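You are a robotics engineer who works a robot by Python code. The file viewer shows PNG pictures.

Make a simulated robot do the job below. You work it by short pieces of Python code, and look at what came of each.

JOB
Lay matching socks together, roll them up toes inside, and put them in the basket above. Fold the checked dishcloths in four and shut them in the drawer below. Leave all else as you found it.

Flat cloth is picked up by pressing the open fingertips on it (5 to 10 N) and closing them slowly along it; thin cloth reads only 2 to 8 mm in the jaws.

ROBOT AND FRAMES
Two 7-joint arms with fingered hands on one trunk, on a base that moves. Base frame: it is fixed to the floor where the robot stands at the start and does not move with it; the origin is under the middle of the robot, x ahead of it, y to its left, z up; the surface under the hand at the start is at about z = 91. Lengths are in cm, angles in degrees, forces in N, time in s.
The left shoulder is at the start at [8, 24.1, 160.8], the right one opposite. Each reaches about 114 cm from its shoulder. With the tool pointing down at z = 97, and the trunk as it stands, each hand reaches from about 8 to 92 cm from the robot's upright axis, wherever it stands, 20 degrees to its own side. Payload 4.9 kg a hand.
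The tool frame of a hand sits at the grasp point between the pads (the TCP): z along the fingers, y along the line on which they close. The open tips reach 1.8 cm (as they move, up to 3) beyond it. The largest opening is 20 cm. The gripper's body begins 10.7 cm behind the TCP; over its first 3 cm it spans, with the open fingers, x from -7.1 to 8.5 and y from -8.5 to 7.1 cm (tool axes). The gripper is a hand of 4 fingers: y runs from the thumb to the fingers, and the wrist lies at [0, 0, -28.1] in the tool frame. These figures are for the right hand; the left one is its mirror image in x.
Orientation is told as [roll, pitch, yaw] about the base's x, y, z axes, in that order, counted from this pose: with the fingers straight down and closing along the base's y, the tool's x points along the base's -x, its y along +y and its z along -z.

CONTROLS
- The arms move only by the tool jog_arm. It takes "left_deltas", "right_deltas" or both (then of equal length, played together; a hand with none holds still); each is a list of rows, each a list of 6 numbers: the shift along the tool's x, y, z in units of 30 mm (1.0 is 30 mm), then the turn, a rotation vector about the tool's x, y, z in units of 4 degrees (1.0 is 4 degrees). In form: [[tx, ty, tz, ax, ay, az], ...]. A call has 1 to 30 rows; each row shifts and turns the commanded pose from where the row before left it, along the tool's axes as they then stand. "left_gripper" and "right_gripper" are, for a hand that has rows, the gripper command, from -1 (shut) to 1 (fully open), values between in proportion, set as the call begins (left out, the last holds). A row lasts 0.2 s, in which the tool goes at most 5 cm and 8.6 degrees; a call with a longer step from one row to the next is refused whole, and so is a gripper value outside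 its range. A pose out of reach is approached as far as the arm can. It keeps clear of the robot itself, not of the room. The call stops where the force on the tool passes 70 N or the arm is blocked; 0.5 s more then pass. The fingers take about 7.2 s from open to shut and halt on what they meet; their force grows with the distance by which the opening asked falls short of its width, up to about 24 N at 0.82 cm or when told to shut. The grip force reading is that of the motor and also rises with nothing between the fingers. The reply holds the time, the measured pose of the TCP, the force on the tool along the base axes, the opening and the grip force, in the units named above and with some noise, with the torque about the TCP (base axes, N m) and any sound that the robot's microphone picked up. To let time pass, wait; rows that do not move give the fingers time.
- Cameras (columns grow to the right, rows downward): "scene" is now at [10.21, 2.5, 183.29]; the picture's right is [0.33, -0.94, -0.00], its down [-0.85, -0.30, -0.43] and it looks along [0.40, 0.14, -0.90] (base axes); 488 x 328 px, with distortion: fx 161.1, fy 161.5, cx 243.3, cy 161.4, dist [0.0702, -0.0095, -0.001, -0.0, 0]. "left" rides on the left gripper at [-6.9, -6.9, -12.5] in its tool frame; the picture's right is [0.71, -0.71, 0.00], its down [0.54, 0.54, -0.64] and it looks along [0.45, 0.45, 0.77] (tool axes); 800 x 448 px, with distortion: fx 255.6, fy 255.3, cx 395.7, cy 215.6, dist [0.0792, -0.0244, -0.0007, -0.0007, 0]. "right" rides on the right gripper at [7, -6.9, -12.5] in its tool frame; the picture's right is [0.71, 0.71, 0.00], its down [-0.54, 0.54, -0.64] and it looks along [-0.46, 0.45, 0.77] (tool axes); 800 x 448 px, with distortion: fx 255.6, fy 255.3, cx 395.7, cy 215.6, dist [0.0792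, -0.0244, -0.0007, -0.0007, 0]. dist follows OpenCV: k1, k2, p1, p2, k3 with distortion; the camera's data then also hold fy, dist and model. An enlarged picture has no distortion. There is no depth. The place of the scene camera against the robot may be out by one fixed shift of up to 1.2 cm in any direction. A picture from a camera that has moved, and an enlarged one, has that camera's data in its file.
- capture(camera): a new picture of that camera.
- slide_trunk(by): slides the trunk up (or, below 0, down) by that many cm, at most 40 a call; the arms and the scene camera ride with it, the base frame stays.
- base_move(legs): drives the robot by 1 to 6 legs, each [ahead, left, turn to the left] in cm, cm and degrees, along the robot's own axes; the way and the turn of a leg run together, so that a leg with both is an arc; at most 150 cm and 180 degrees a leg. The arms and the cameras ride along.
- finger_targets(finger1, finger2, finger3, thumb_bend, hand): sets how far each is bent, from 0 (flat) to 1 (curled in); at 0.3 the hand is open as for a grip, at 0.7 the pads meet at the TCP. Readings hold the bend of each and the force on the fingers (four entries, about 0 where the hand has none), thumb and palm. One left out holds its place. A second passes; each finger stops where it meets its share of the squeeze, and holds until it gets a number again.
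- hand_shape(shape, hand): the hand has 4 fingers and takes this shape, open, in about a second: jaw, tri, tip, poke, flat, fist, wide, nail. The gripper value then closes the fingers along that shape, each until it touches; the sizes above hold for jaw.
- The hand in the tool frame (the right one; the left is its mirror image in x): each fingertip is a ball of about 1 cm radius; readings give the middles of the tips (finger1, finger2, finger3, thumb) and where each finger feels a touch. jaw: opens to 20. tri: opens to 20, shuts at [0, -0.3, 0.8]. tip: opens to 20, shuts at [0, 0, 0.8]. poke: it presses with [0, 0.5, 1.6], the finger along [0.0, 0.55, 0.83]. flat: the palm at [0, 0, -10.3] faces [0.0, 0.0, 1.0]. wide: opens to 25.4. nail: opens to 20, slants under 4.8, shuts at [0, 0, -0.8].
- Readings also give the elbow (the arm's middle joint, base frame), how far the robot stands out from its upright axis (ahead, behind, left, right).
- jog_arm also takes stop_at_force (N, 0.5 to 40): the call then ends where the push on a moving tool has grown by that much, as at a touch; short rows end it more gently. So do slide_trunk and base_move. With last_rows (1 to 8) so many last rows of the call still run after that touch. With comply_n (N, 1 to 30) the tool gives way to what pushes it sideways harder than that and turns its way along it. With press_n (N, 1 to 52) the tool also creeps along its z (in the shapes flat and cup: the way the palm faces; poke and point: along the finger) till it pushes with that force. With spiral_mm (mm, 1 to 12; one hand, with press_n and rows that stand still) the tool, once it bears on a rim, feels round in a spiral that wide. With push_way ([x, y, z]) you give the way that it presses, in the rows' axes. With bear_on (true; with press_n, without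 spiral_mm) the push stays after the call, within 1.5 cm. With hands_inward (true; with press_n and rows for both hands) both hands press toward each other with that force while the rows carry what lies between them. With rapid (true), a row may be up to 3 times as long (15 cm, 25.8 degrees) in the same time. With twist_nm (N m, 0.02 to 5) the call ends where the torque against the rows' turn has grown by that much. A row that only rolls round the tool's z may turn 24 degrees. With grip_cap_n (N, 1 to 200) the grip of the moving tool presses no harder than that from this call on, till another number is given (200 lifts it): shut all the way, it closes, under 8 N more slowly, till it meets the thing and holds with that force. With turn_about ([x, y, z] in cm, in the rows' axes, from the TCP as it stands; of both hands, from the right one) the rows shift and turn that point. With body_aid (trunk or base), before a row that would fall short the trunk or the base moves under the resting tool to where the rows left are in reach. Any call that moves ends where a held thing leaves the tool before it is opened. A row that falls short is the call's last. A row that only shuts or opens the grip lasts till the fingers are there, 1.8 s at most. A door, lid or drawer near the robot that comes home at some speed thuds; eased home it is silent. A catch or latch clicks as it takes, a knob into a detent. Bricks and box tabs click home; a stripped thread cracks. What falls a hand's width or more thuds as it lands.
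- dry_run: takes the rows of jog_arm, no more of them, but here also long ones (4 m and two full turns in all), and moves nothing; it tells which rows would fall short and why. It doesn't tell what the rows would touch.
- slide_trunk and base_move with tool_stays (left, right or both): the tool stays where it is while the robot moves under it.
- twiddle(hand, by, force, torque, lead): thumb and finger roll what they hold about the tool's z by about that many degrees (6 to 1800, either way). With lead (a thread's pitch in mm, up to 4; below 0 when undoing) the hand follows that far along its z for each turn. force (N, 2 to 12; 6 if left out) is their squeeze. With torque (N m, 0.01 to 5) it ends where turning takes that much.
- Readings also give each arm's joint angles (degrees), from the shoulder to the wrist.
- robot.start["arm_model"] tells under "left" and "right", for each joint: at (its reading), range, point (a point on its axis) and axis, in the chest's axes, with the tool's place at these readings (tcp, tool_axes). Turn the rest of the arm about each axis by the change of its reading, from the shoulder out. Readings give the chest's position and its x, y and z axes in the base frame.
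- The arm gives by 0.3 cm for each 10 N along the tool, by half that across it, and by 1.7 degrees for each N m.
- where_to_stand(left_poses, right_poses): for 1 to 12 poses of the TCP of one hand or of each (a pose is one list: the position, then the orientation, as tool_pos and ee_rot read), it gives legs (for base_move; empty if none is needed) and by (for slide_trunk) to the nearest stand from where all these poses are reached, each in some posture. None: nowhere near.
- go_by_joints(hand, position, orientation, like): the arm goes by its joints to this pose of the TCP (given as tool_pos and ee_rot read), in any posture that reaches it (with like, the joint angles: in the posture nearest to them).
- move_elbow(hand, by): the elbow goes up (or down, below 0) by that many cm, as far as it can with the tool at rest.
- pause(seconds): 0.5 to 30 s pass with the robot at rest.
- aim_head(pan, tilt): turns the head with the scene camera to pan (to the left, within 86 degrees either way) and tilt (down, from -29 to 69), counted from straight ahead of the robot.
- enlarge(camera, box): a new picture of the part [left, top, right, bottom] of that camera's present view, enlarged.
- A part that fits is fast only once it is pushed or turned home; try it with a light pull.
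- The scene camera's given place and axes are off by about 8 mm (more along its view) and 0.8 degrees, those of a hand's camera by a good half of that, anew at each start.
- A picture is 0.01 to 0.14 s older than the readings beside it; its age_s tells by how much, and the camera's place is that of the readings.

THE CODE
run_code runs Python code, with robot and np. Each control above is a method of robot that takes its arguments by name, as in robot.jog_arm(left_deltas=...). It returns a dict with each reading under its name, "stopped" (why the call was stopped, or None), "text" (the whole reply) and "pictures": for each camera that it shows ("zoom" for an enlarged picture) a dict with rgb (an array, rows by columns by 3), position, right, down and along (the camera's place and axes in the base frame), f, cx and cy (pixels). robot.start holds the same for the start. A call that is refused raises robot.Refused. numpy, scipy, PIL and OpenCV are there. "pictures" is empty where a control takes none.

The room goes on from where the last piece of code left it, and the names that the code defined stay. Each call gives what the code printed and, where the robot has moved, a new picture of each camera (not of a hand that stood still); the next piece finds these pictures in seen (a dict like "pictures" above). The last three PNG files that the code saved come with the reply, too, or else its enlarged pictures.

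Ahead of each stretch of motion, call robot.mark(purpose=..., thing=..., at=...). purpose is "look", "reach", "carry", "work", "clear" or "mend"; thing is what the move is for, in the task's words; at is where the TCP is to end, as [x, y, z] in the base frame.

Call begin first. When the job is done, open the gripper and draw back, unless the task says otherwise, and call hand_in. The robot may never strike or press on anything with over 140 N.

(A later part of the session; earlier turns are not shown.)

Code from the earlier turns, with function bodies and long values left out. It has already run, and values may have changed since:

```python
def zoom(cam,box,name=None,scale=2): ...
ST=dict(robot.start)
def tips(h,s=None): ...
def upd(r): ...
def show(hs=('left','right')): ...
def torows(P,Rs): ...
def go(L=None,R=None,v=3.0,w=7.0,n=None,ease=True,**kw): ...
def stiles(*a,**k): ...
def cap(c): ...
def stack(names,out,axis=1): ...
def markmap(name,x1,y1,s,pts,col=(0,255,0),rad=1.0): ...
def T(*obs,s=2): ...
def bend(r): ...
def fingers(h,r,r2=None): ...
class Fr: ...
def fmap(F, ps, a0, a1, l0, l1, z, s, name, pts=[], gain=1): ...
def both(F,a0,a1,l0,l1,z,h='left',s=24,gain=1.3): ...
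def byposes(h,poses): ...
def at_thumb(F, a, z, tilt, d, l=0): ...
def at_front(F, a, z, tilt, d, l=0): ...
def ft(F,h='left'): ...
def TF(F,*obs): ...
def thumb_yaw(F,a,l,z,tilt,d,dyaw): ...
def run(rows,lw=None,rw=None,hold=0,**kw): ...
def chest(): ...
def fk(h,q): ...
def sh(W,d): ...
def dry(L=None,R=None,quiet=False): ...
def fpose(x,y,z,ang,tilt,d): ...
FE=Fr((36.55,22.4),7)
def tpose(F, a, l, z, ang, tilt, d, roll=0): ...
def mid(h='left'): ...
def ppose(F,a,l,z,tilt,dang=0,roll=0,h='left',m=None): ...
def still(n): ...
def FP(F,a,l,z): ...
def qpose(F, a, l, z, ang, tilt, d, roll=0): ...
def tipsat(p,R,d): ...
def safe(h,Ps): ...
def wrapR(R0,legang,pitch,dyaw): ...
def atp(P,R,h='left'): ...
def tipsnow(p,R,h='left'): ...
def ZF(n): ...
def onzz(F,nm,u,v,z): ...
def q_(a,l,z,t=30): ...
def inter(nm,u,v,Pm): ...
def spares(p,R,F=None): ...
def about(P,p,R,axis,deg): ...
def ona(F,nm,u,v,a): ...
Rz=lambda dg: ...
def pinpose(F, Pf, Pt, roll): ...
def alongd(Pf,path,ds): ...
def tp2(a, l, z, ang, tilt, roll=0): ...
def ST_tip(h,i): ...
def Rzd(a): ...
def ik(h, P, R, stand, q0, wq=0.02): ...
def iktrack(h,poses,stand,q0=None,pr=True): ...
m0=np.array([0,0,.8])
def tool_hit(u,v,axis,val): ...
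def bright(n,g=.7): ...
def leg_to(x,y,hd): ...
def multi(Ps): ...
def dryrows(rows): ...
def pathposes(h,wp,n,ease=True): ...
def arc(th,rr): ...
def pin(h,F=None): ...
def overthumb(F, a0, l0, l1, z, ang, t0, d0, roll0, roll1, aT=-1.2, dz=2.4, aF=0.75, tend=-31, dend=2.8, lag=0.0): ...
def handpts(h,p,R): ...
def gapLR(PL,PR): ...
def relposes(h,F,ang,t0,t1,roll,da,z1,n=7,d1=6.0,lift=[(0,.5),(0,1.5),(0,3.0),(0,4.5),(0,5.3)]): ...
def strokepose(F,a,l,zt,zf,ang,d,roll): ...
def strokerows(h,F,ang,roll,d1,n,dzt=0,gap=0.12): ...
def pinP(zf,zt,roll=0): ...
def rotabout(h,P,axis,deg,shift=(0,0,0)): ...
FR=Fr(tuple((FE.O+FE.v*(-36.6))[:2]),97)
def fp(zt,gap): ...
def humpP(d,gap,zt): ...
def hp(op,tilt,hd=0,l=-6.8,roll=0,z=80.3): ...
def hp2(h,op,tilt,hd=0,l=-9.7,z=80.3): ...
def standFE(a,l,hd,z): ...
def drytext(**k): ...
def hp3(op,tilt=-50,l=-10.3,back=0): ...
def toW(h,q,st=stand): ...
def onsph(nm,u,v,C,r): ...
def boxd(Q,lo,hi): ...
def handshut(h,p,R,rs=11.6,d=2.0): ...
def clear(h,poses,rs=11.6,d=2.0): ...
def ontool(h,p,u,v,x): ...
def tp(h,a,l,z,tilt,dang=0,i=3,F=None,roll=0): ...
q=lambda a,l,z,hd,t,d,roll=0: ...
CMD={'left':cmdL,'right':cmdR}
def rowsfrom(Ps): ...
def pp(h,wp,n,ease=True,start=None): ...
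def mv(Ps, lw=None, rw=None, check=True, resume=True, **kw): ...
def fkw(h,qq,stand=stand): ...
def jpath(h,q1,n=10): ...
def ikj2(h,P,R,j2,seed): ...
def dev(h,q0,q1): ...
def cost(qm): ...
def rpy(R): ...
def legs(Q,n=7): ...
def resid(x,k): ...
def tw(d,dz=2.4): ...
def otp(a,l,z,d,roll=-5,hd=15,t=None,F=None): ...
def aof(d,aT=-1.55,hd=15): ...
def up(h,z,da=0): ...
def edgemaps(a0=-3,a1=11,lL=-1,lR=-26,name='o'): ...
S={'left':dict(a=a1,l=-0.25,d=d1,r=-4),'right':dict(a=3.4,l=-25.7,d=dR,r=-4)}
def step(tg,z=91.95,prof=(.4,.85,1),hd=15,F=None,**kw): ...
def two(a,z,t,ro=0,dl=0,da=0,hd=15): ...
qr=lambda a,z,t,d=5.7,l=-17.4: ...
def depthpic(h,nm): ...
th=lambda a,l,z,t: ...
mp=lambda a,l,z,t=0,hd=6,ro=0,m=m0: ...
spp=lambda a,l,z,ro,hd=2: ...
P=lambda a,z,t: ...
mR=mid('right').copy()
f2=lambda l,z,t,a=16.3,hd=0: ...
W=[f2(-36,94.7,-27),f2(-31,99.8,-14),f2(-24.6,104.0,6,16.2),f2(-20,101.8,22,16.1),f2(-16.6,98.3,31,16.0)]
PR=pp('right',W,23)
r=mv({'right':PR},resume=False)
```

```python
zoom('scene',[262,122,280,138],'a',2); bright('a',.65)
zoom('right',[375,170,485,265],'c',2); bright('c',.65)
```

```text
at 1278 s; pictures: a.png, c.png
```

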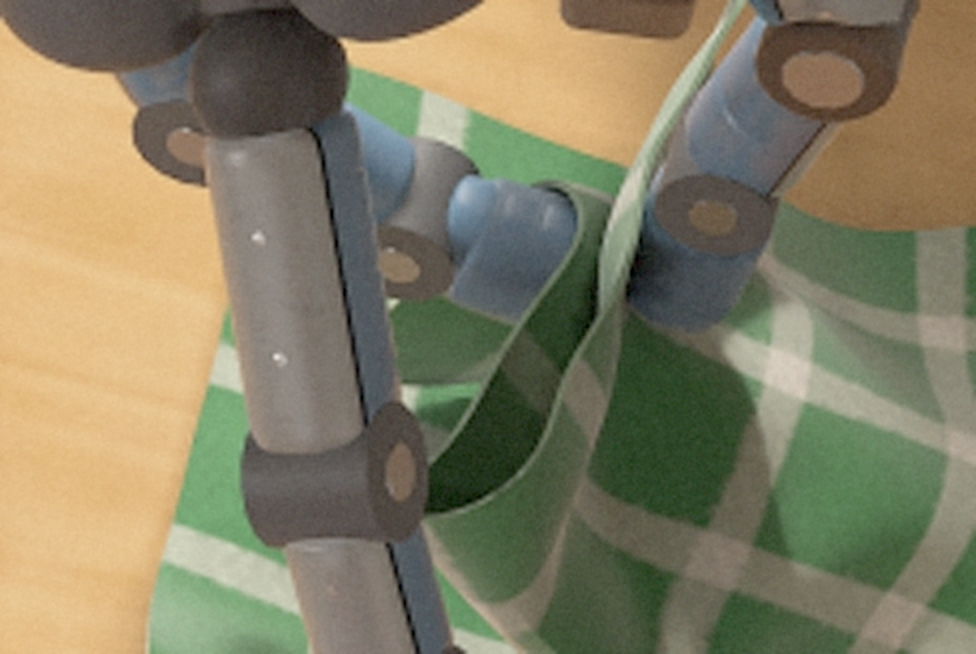

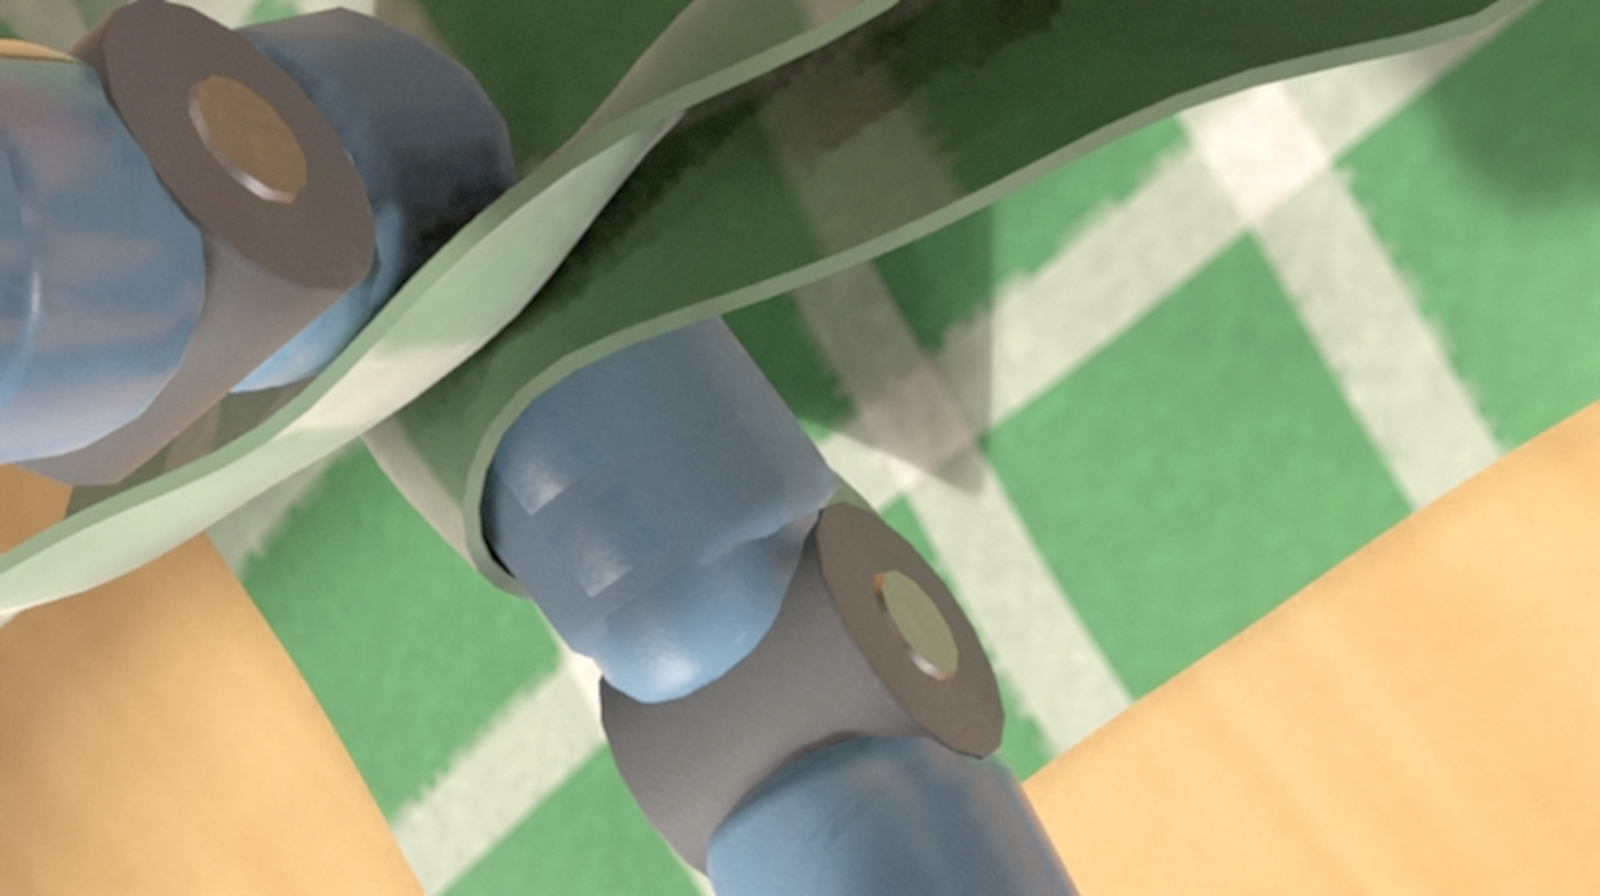

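```python
f3=lambda l,z,t,a,ro,hd=0: ppose(FR,l+36.6,-a,z,t,hd,ro,'right',mR)
PR=pp('right',[f3(-14.3,98.0,28,17.3,-14),f3(-13.7,96.6,27,17.0,-15)],8)
print([round(float((p+R@np.array([11.6,0,.7]))[2]),1) for p,R in PR])
r=mv({'right':PR},resume=False)
show(['right']); print(pin('right'))
both(FE,4,30,-30,-4,91.8,'right',20,1.3)
zoom('right',[290,100,560,300],'c',2); zoom('scene',[258,118,286,142],'a',2); bright('a',.7)
```

```text
[97.8, 97.3, 96.7, 96.1, 95.4, 94.8, 93.7, 93.2]
right rows 8 max step 1.0 cm 2.8 deg
every row is in reach
t 1280.0 stopped None
  right p [54.96, 11.19, 96.81] rpy [-27.0, -15.0, 7.0] F [0.4, -0.3, 1.4] w 1.58 g 19.7 ff [0.1, 0.0, 0.0, 0.0, 0.0, 0.1]
     j [-5.1, 79.5, -115.7, 73.1, 69.0, -88.1, -0.7] elb [40.8, -13.6, 140.6] tips [[11.55, -0.01, 0.69], [-0.01, 0.82, 0.31], [-11.52, 0.02, 0.6], [0.0, -1.04, 0.47]]
[ 16.99 -13.65  96.52]
at 1280 s; pictures: scene, right, o.png, c.png, a.png
```

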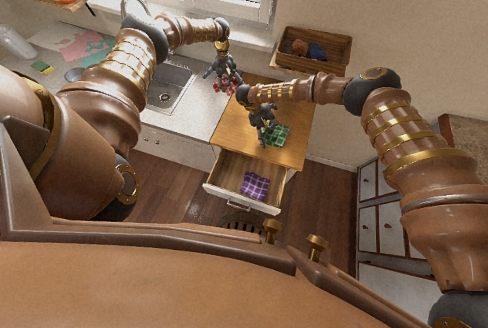

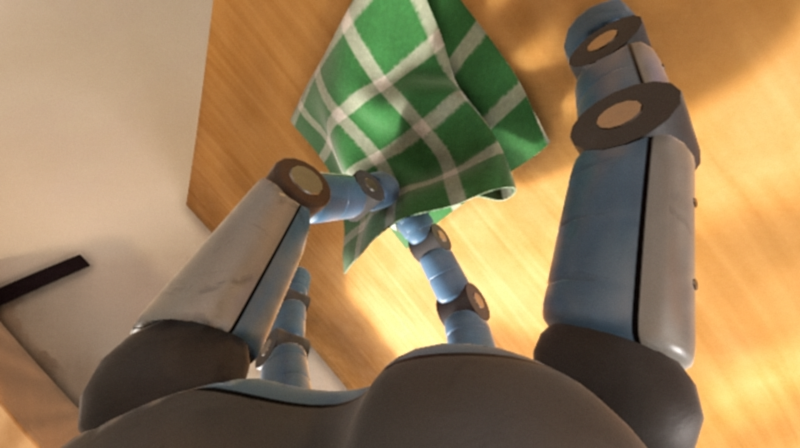

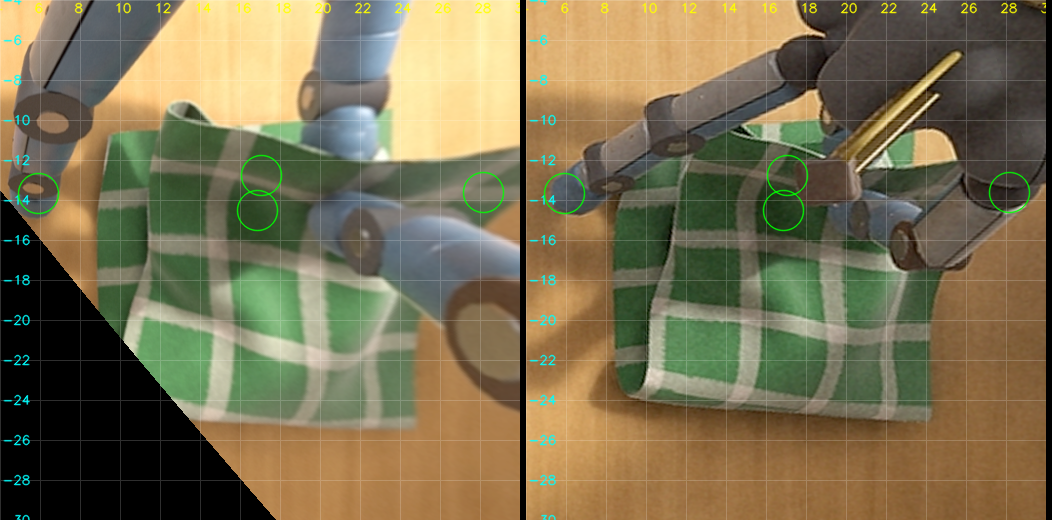

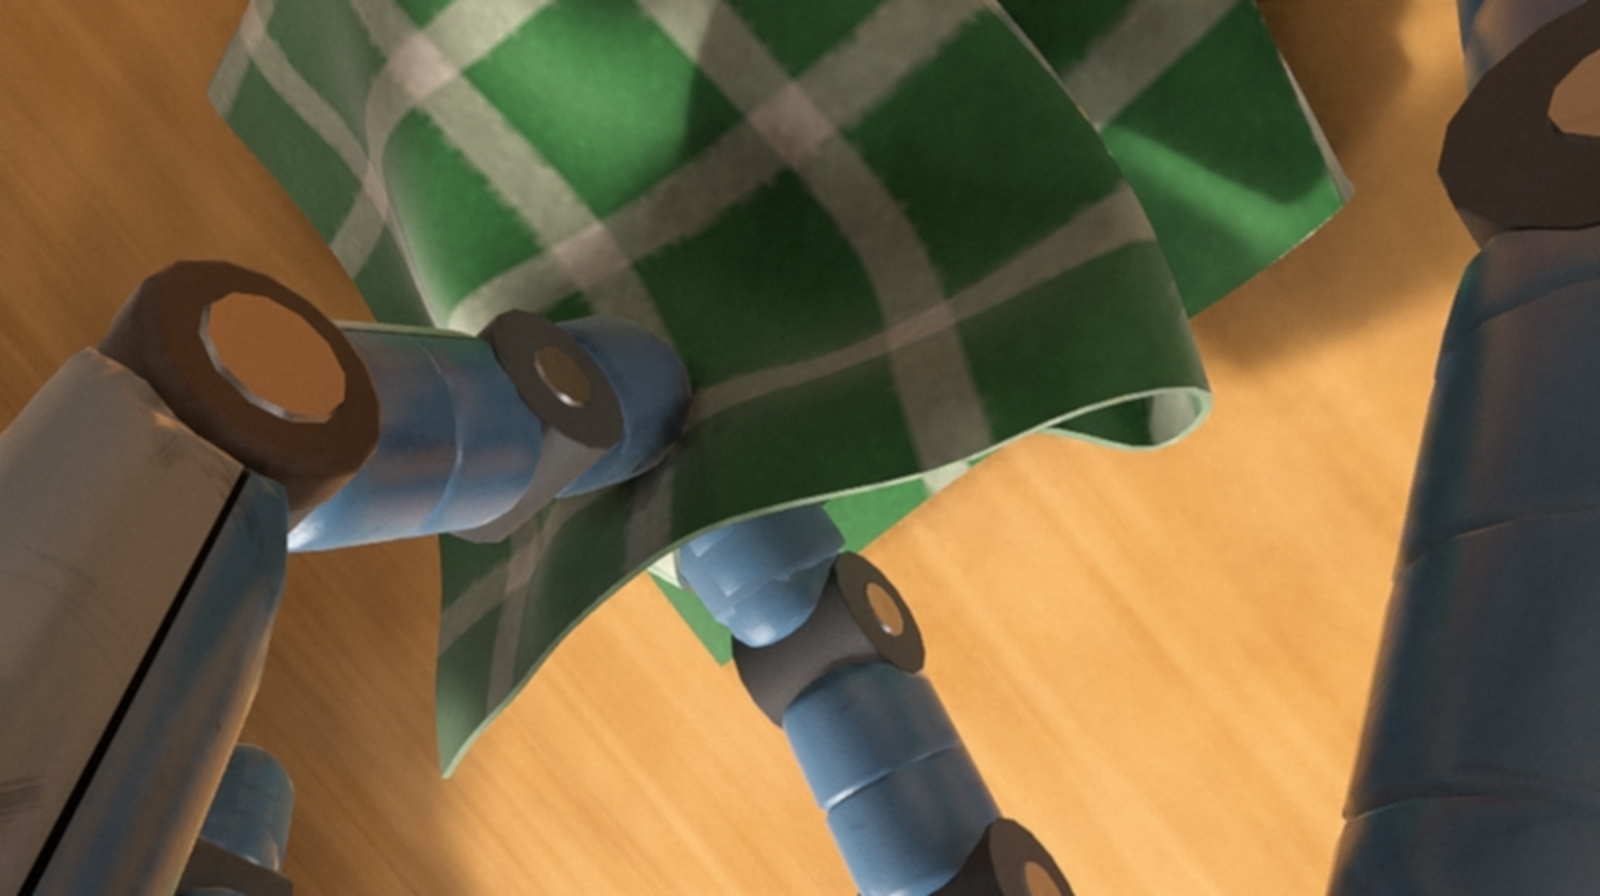

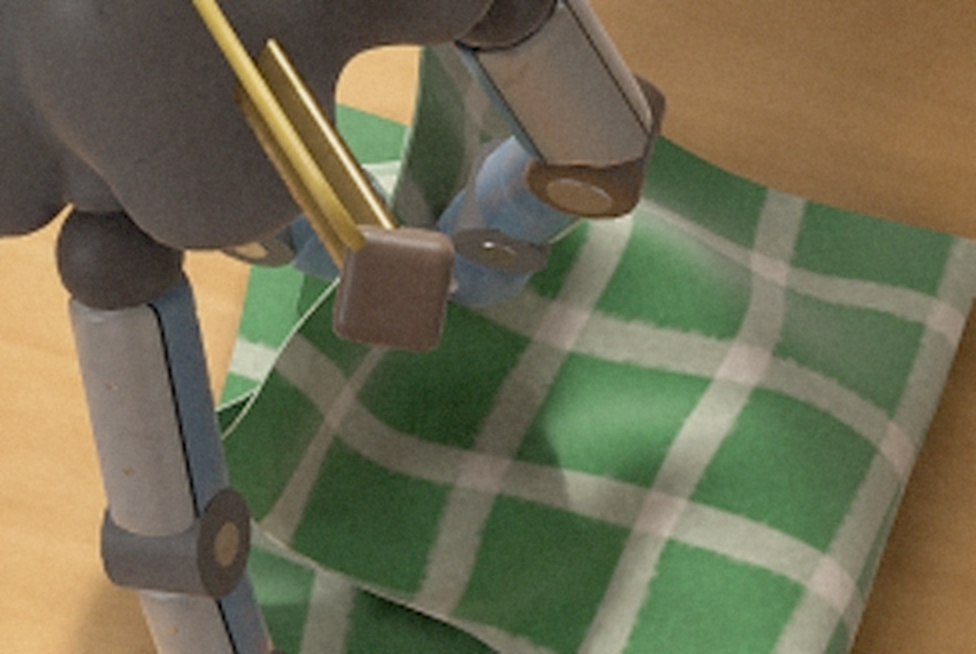

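```python
PR=pp('right',[f3(-13.6,95.6,28,16.0,-8),f3(-13.5,94.5,30,15.4,0)],7)
r=mv({'right':PR},resume=False)
show(['right']); print(pin('right'))
both(FE,4,30,-30,-4,91.8,'right',20,1.3)
zoom('right',[320,130,520,290],'c',2); bright('c',.8); zoom('scene',[258,119,280,139],'a',2); bright('a',.65)
```

```text
right rows 7 max step 0.5 cm 2.7 deg
every row is in reach
t 1282.0 stopped None
  right p [53.47, 11.23, 94.73] rpy [-30.1, 0.2, 6.8] F [0.2, -0.4, 1.0] w 1.58 g 20.0 ff [0.1, 0.0, 0.1, 0.0, 0.0, 0.0]
     j [-9.8, 75.2, -111.5, 57.6, 78.5, -92.5, -17.7] elb [38.9, -10.3, 137.6] tips [[11.55, -0.01, 0.69], [-0.01, 0.82, 0.31], [-11.52, 0.02, 0.6], [0.0, -1.04, 0.47]]
[ 15.44 -13.44  94.45]
at 1282 s; pictures: scene, right, o.png, c.png, a.png
```

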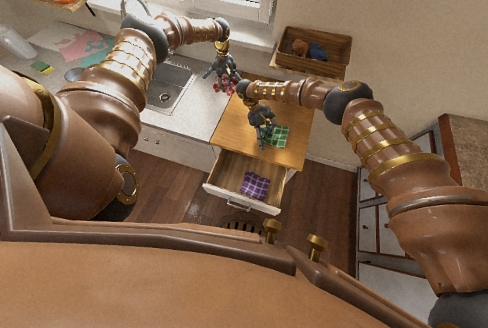

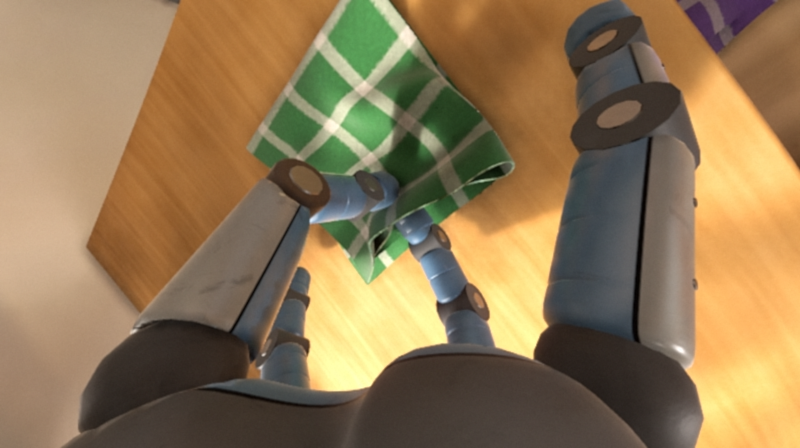

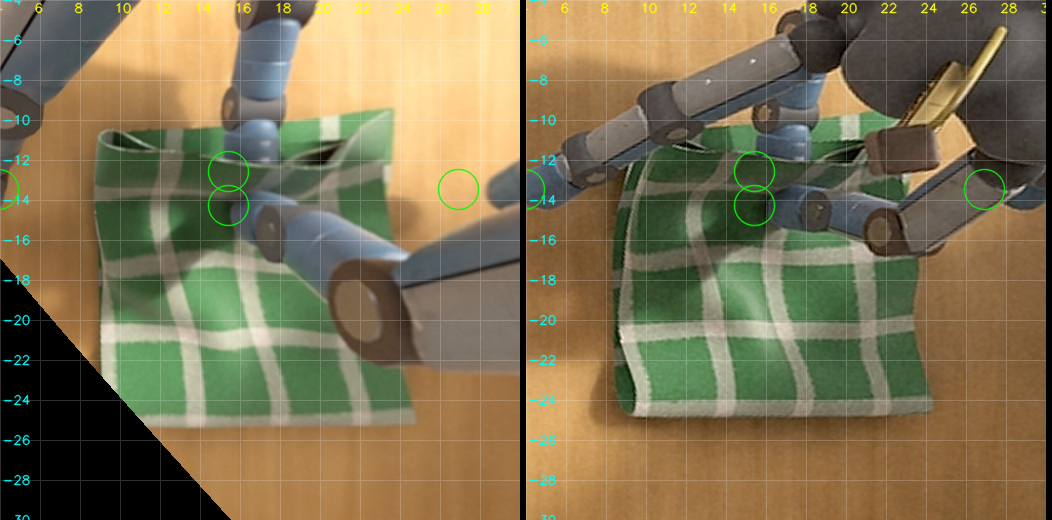

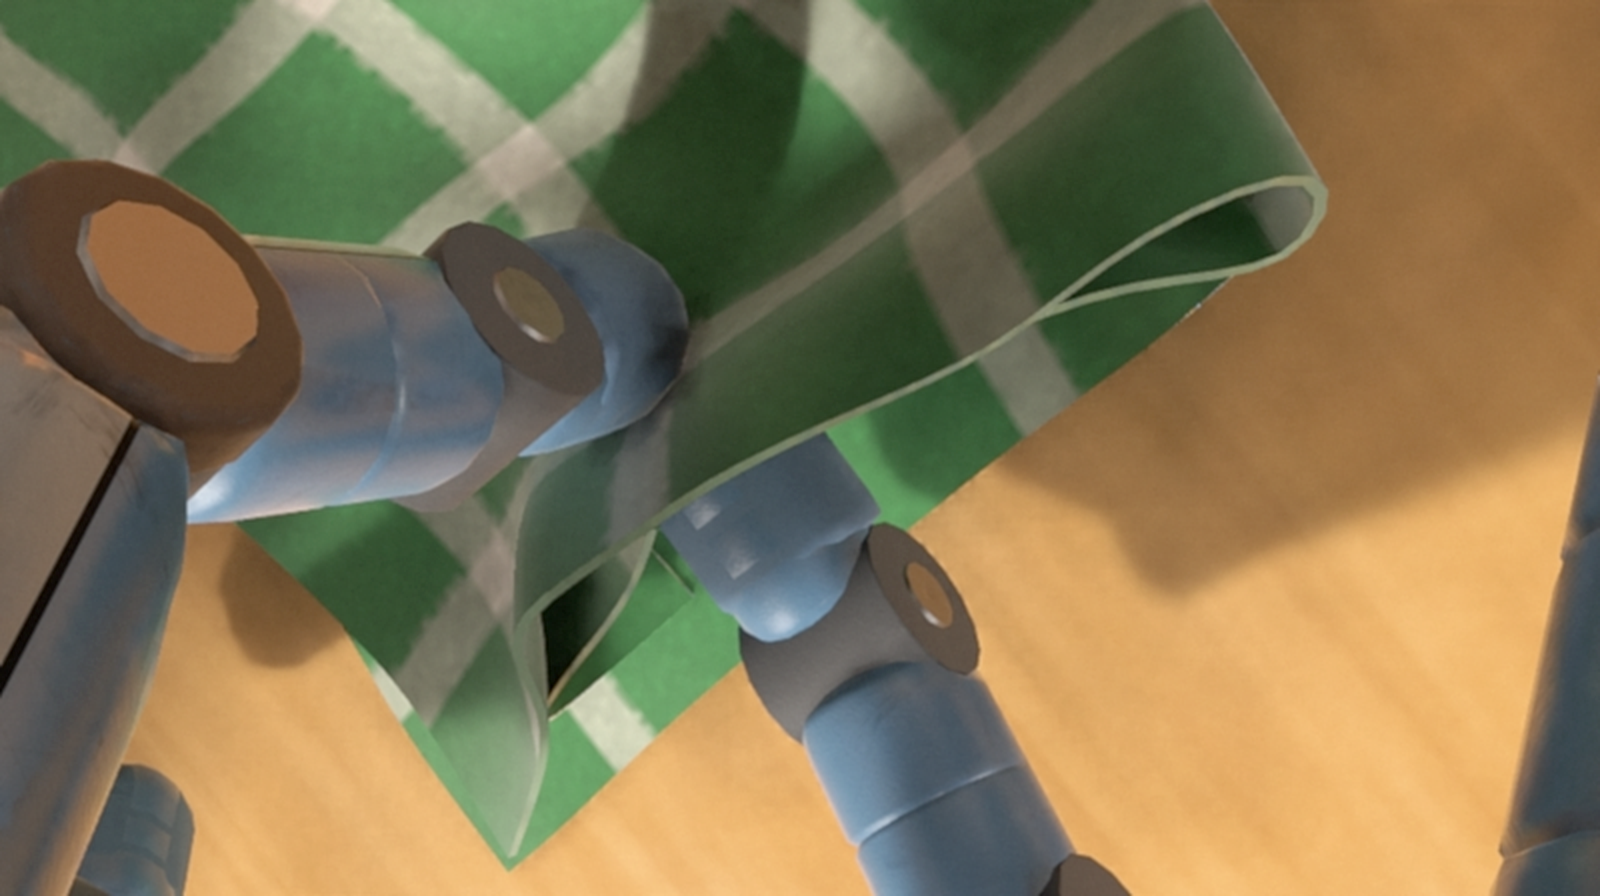

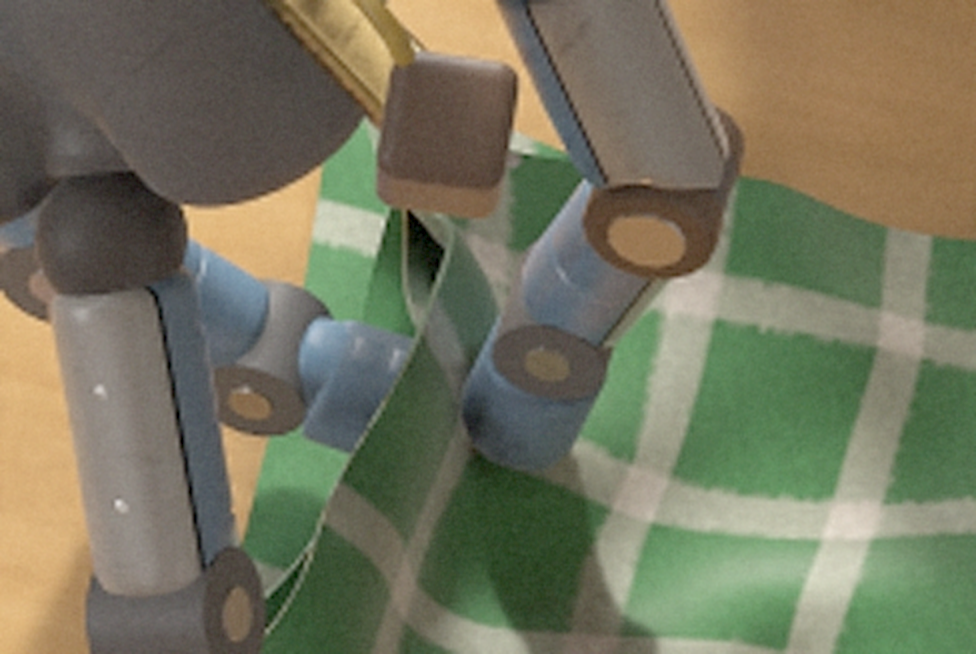

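```python
print({k:ST[k] for k in ST if 'bend' in k})
PR=pp('right',[f3(-13.3,93.85,27,15.5,0)],3)
r=mv({'right':PR},check=False,resume=False); ft(FE,'right')
robot.mark(purpose='mend',thing='green checked dishcloth: turn its inner corner out',at=[float(x) for x in f3(-12.2,93.7,25,22,0)[0]])
r=upd(robot.finger_targets(finger2=.70,thumb_bend=.6,hand='right'))
show(['right']); ft(FE,'right')
zoom('right',[320,130,520,290],'c',2); bright('c',.8); zoom('scene',[258,119,280,139],'a',2); bright('a',.65)
```

```text
{'left_bend': [0.0, 0.63, 0.0, 0.63], 'right_bend': [0.26, 0.72, 0.26, 0.68]}
right rows 3 max step 0.3 cm 1.3 deg
front,rear: [array([ 15.49, -12.51,  93.52]), array([ 15.48, -14.23,  94.23])]
t 1284.9 stopped None
  right p [53.5, 11.31, 94.16] rpy [-27.2, 0.0, 6.9] F [0.3, -0.1, -0.1] w 10.62 g 0.1 ff [0.1, 0.0, 0.0, 0.1, 0.0, 0.1]
     j [-8.1, 75.3, -111.8, 59.8, 78.7, -89.7, -17.0] elb [39.3, -11.6, 137.8] tips [[11.55, -0.01, 0.69], [-0.03, 0.82, 0.65], [-11.52, 0.02, 0.6], [-0.06, -3.46, 0.83]]
front,rear: [array([ 15.5 , -12.64,  93.21]), array([ 15.53, -16.53,  95.  ])]
at 1285 s; pictures: scene, right, c.png, a.png
```

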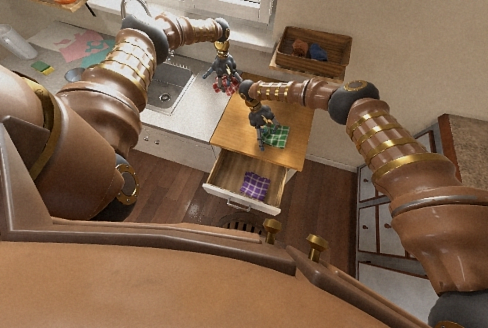

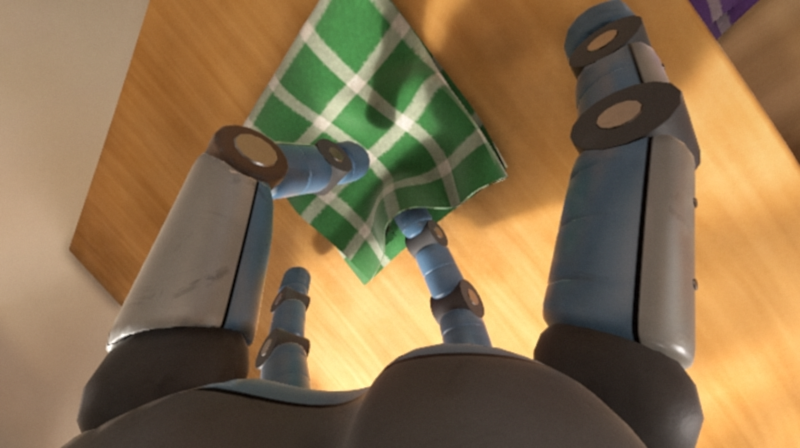

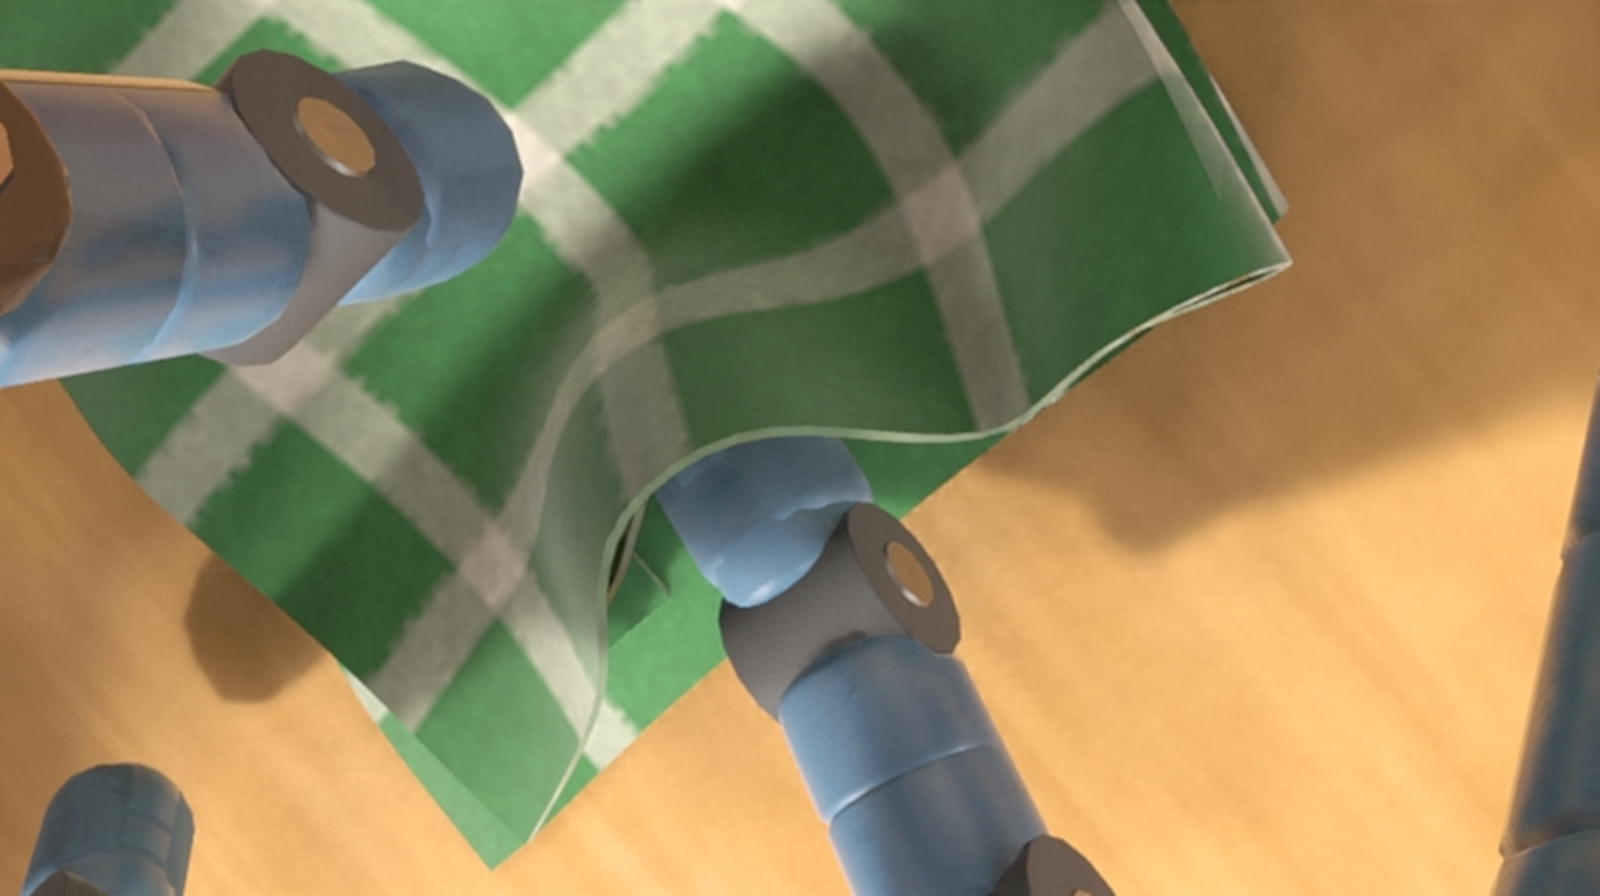

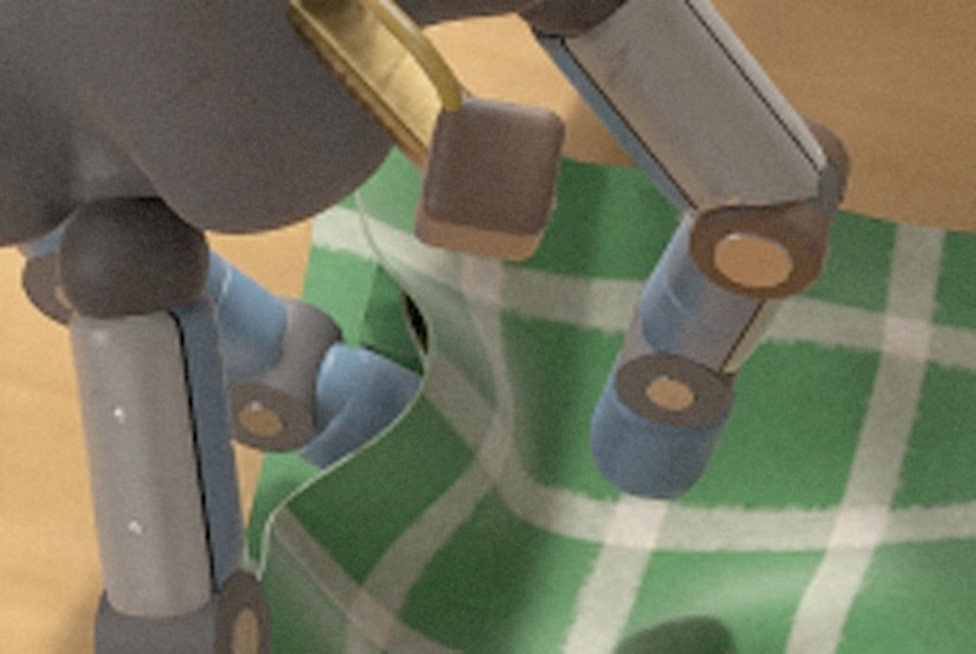

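```python
fp=lambda a,l,z,t: tp('right',a,l,z,t,90,i=1)
PR=pp('right',[fp(17.5,-12.9,93.1,27),fp(20.5,-12.9,93.1,27),fp(22,-12.6,93.15,27)],10)
r=mv({'right':PR})
show(['right']); ft(FE,'right')
zoom('right',[300,110,520,290],'c',2); bright('c',.8); zoom('scene',[256,113,286,141],'a',2); bright('a',.65)
```

```text
right rows 10 max step 0.8 cm 0.0 deg
every row is in reach
t 1287.3 stopped None
  right p [60.01, 12.19, 94.12] rpy [-27.3, 0.1, 6.9] F [-1.6, -1.1, 0.7] w 10.62 g 0.1 ff [0.1, 0.0, 0.1, 0.1, 0.0, 0.0]
     j [-14.8, 73.4, -108.8, 39.5, 78.5, -88.3, -30.5] elb [37.0, -7.0, 136.6] tips [[11.55, -0.01, 0.69], [0.05, 1.04, 0.8], [-11.52, 0.02, 0.6], [-0.06, -3.46, 0.83]]
front,rear: [array([ 21.99, -12.44,  92.93]), array([ 22.1 , -16.45,  94.97])]
at 1287 s; pictures: scene, right, c.png, a.png
```

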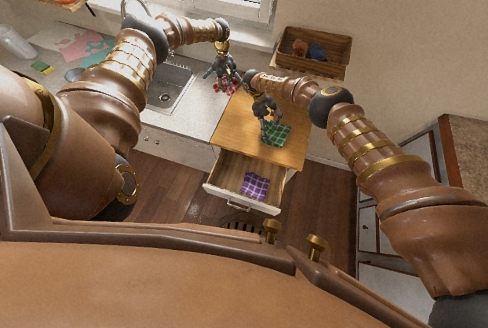

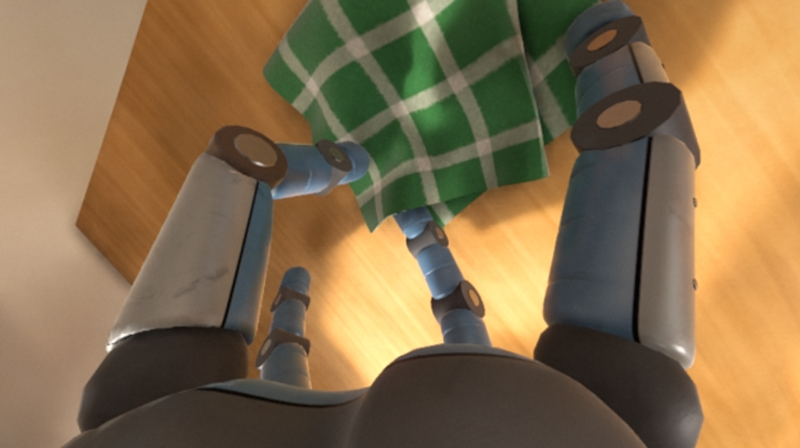

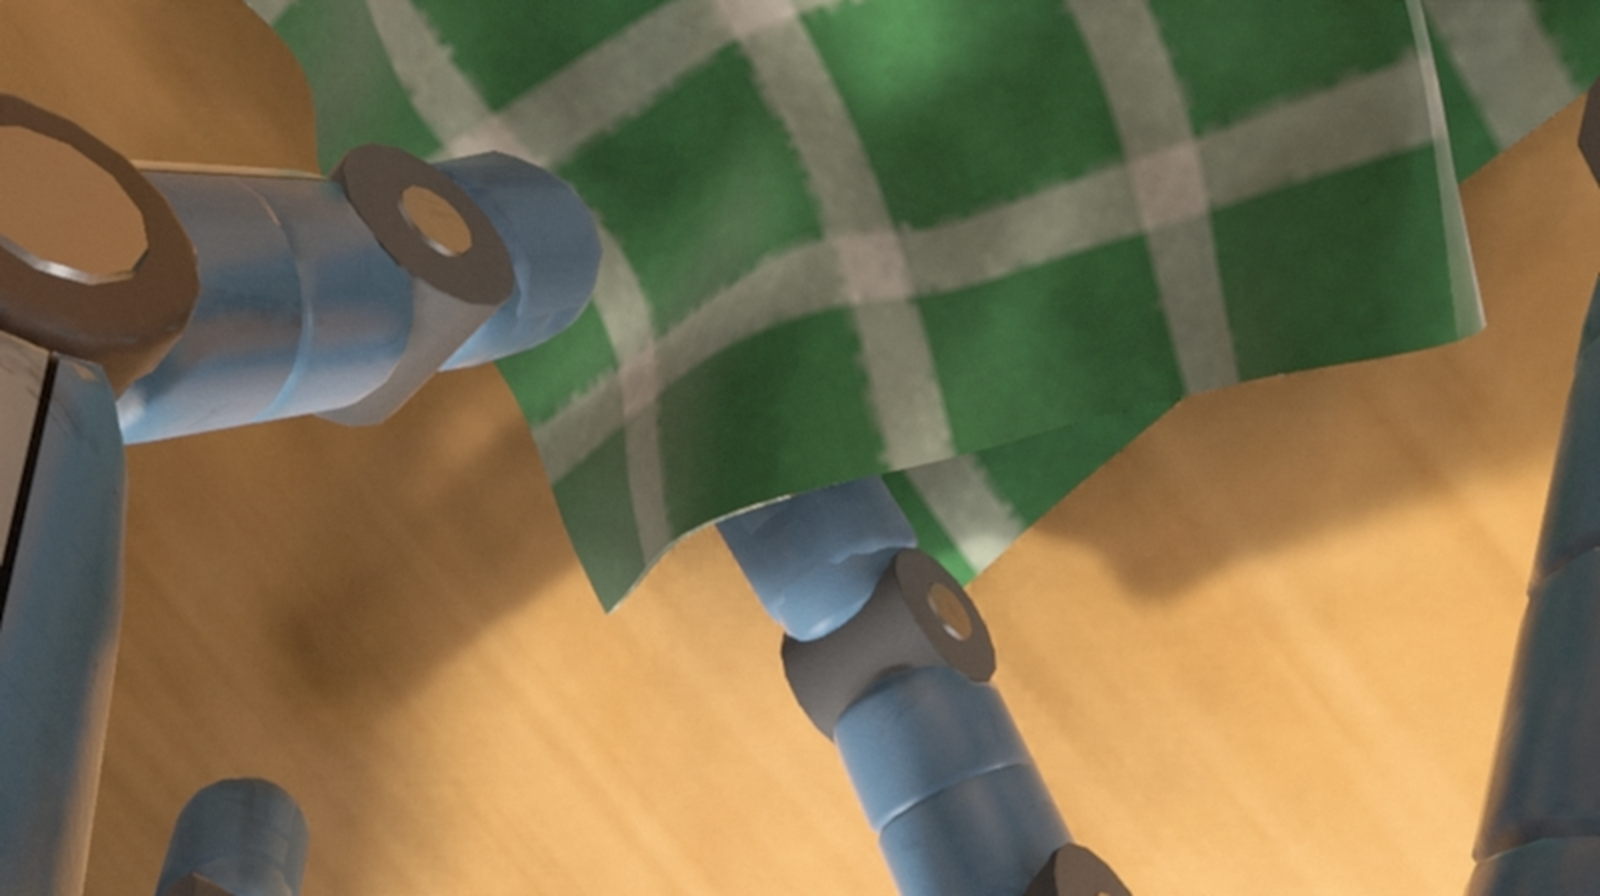

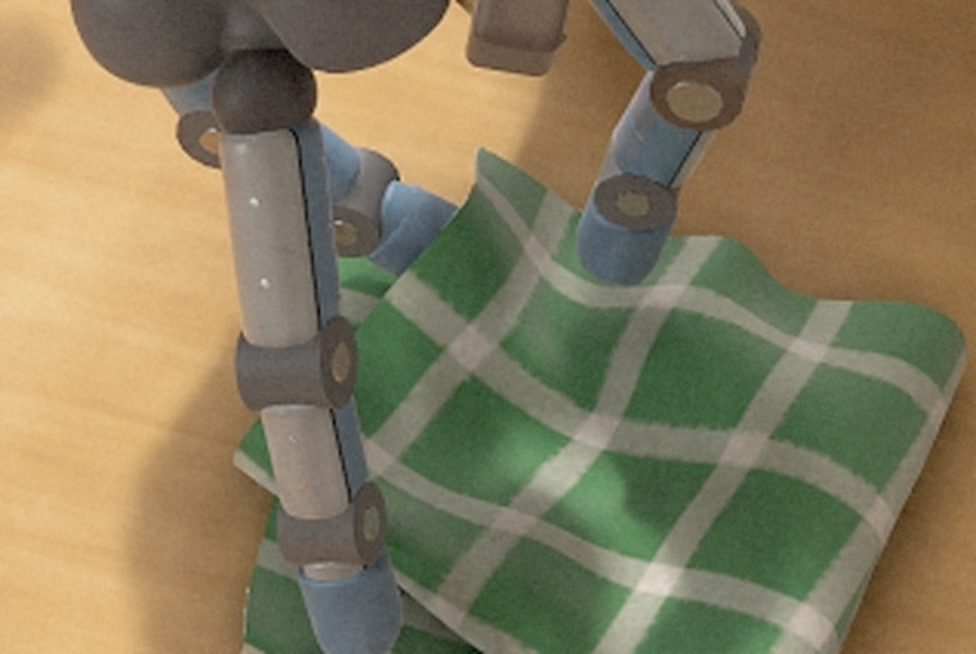

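```python
both(FE,4,32,-30,-4,92.0,'right',20,1.3)
zoom('right',[340,170,480,280],'c',2); bright('c',.6); zoom('scene',[261,116,277,132],'a',2); bright('a',.6)
```

```text
at 1287 s; pictures: o.png, c.png, a.png
```

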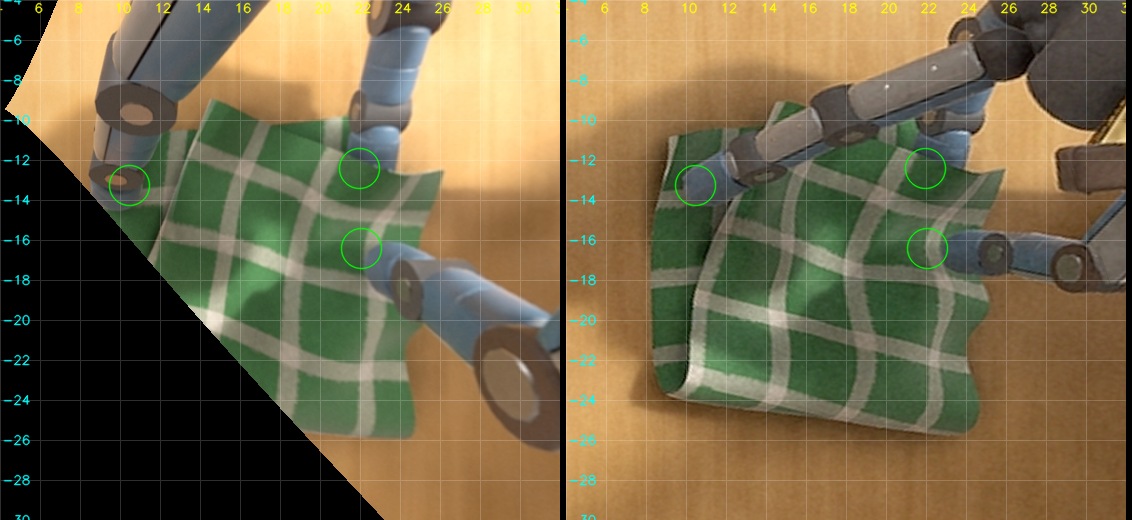

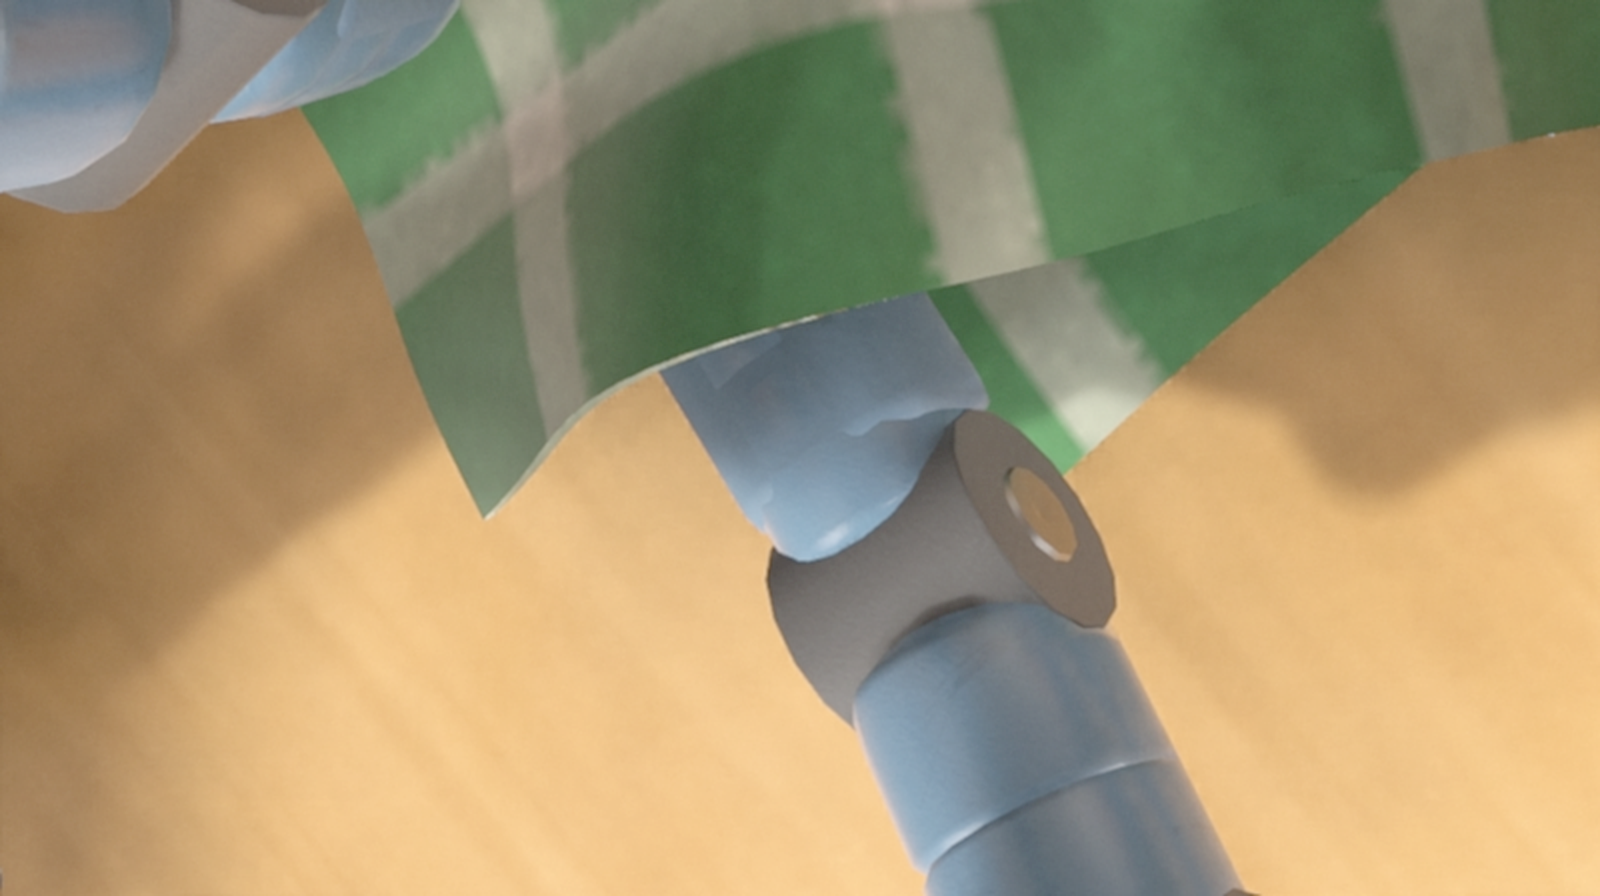

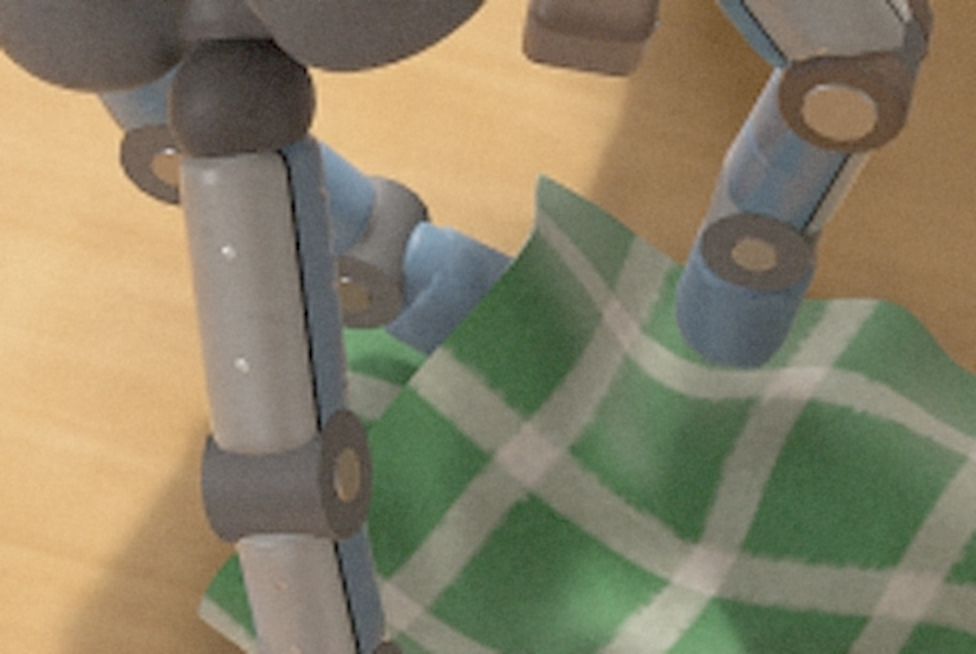

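```python
r=upd(robot.finger_targets(finger2=.73,thumb_bend=.75,hand='right'))
show(['right']); ft(FE,'right')
mR=mid('right').copy(); print(pin('right'))
PR=pp('right',[f3(-13.2,95.6,27,21.6,0),f3(-12.8,96.8,27,20.3,0,4)],7)
robot.mark(purpose='mend',thing='green checked dishcloth: bring the top half into line',at=[float(x) for x in f3(-12,94,27,18.6,0)[0]])
r=mv({'right':PR},resume=False)
show(['right']); print(pin('right'))
both(FE,4,32,-30,-4,92.0,'right',20,1.3)
zoom('right',[320,130,520,290],'c',2); bright('c',.7); zoom('scene',[258,114,282,138],'a',2); bright('a',.6)
```

```text
t 1288.6 stopped None
  right p [60.03, 12.18, 94.13] rpy [-27.3, 0.0, 6.9] F [-1.6, -1.1, 0.7] w 10.17 g 0.0 ff [0.0, 0.0, 0.1, 0.0, 0.1, 0.0]
     j [-14.8, 73.4, -108.8, 39.7, 78.5, -88.3, -30.4] elb [37.0, -7.0, 136.6] tips [[11.55, -0.01, 0.69], [-0.04, 0.77, 0.46], [-11.52, 0.02, 0.6], [0.03, -1.35, 0.87]]
front,rear: [array([ 22.1 , -12.53,  93.37]), array([ 22.03, -14.6 ,  93.98])]
[ 22.06 -13.57  93.67]
right rows 7 max step 0.7 cm 1.5 deg
every row is in reach
t 1290.5 stopped None
  right p [58.24, 12.71, 97.31] rpy [-27.1, 0.0, 10.9] F [0.4, 0.1, -1.2] w 10.15 g 0.0 ff [0.0, 0.0, 0.0, 0.0, 0.0, 0.0]
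     j [-10.7, 77.4, -110.7, 52.4, 79.1, -89.8, -26.7] elb [39.1, -9.6, 139.4] tips [[11.55, -0.01, 0.69], [0.05, 1.02, 0.65], [-11.52, 0.02, 0.6], [-0.08, -1.03, 0.84]]
[ 20.39 -12.6   96.65]
at 1290 s; pictures: scene, right, o.png, c.png, a.png
```

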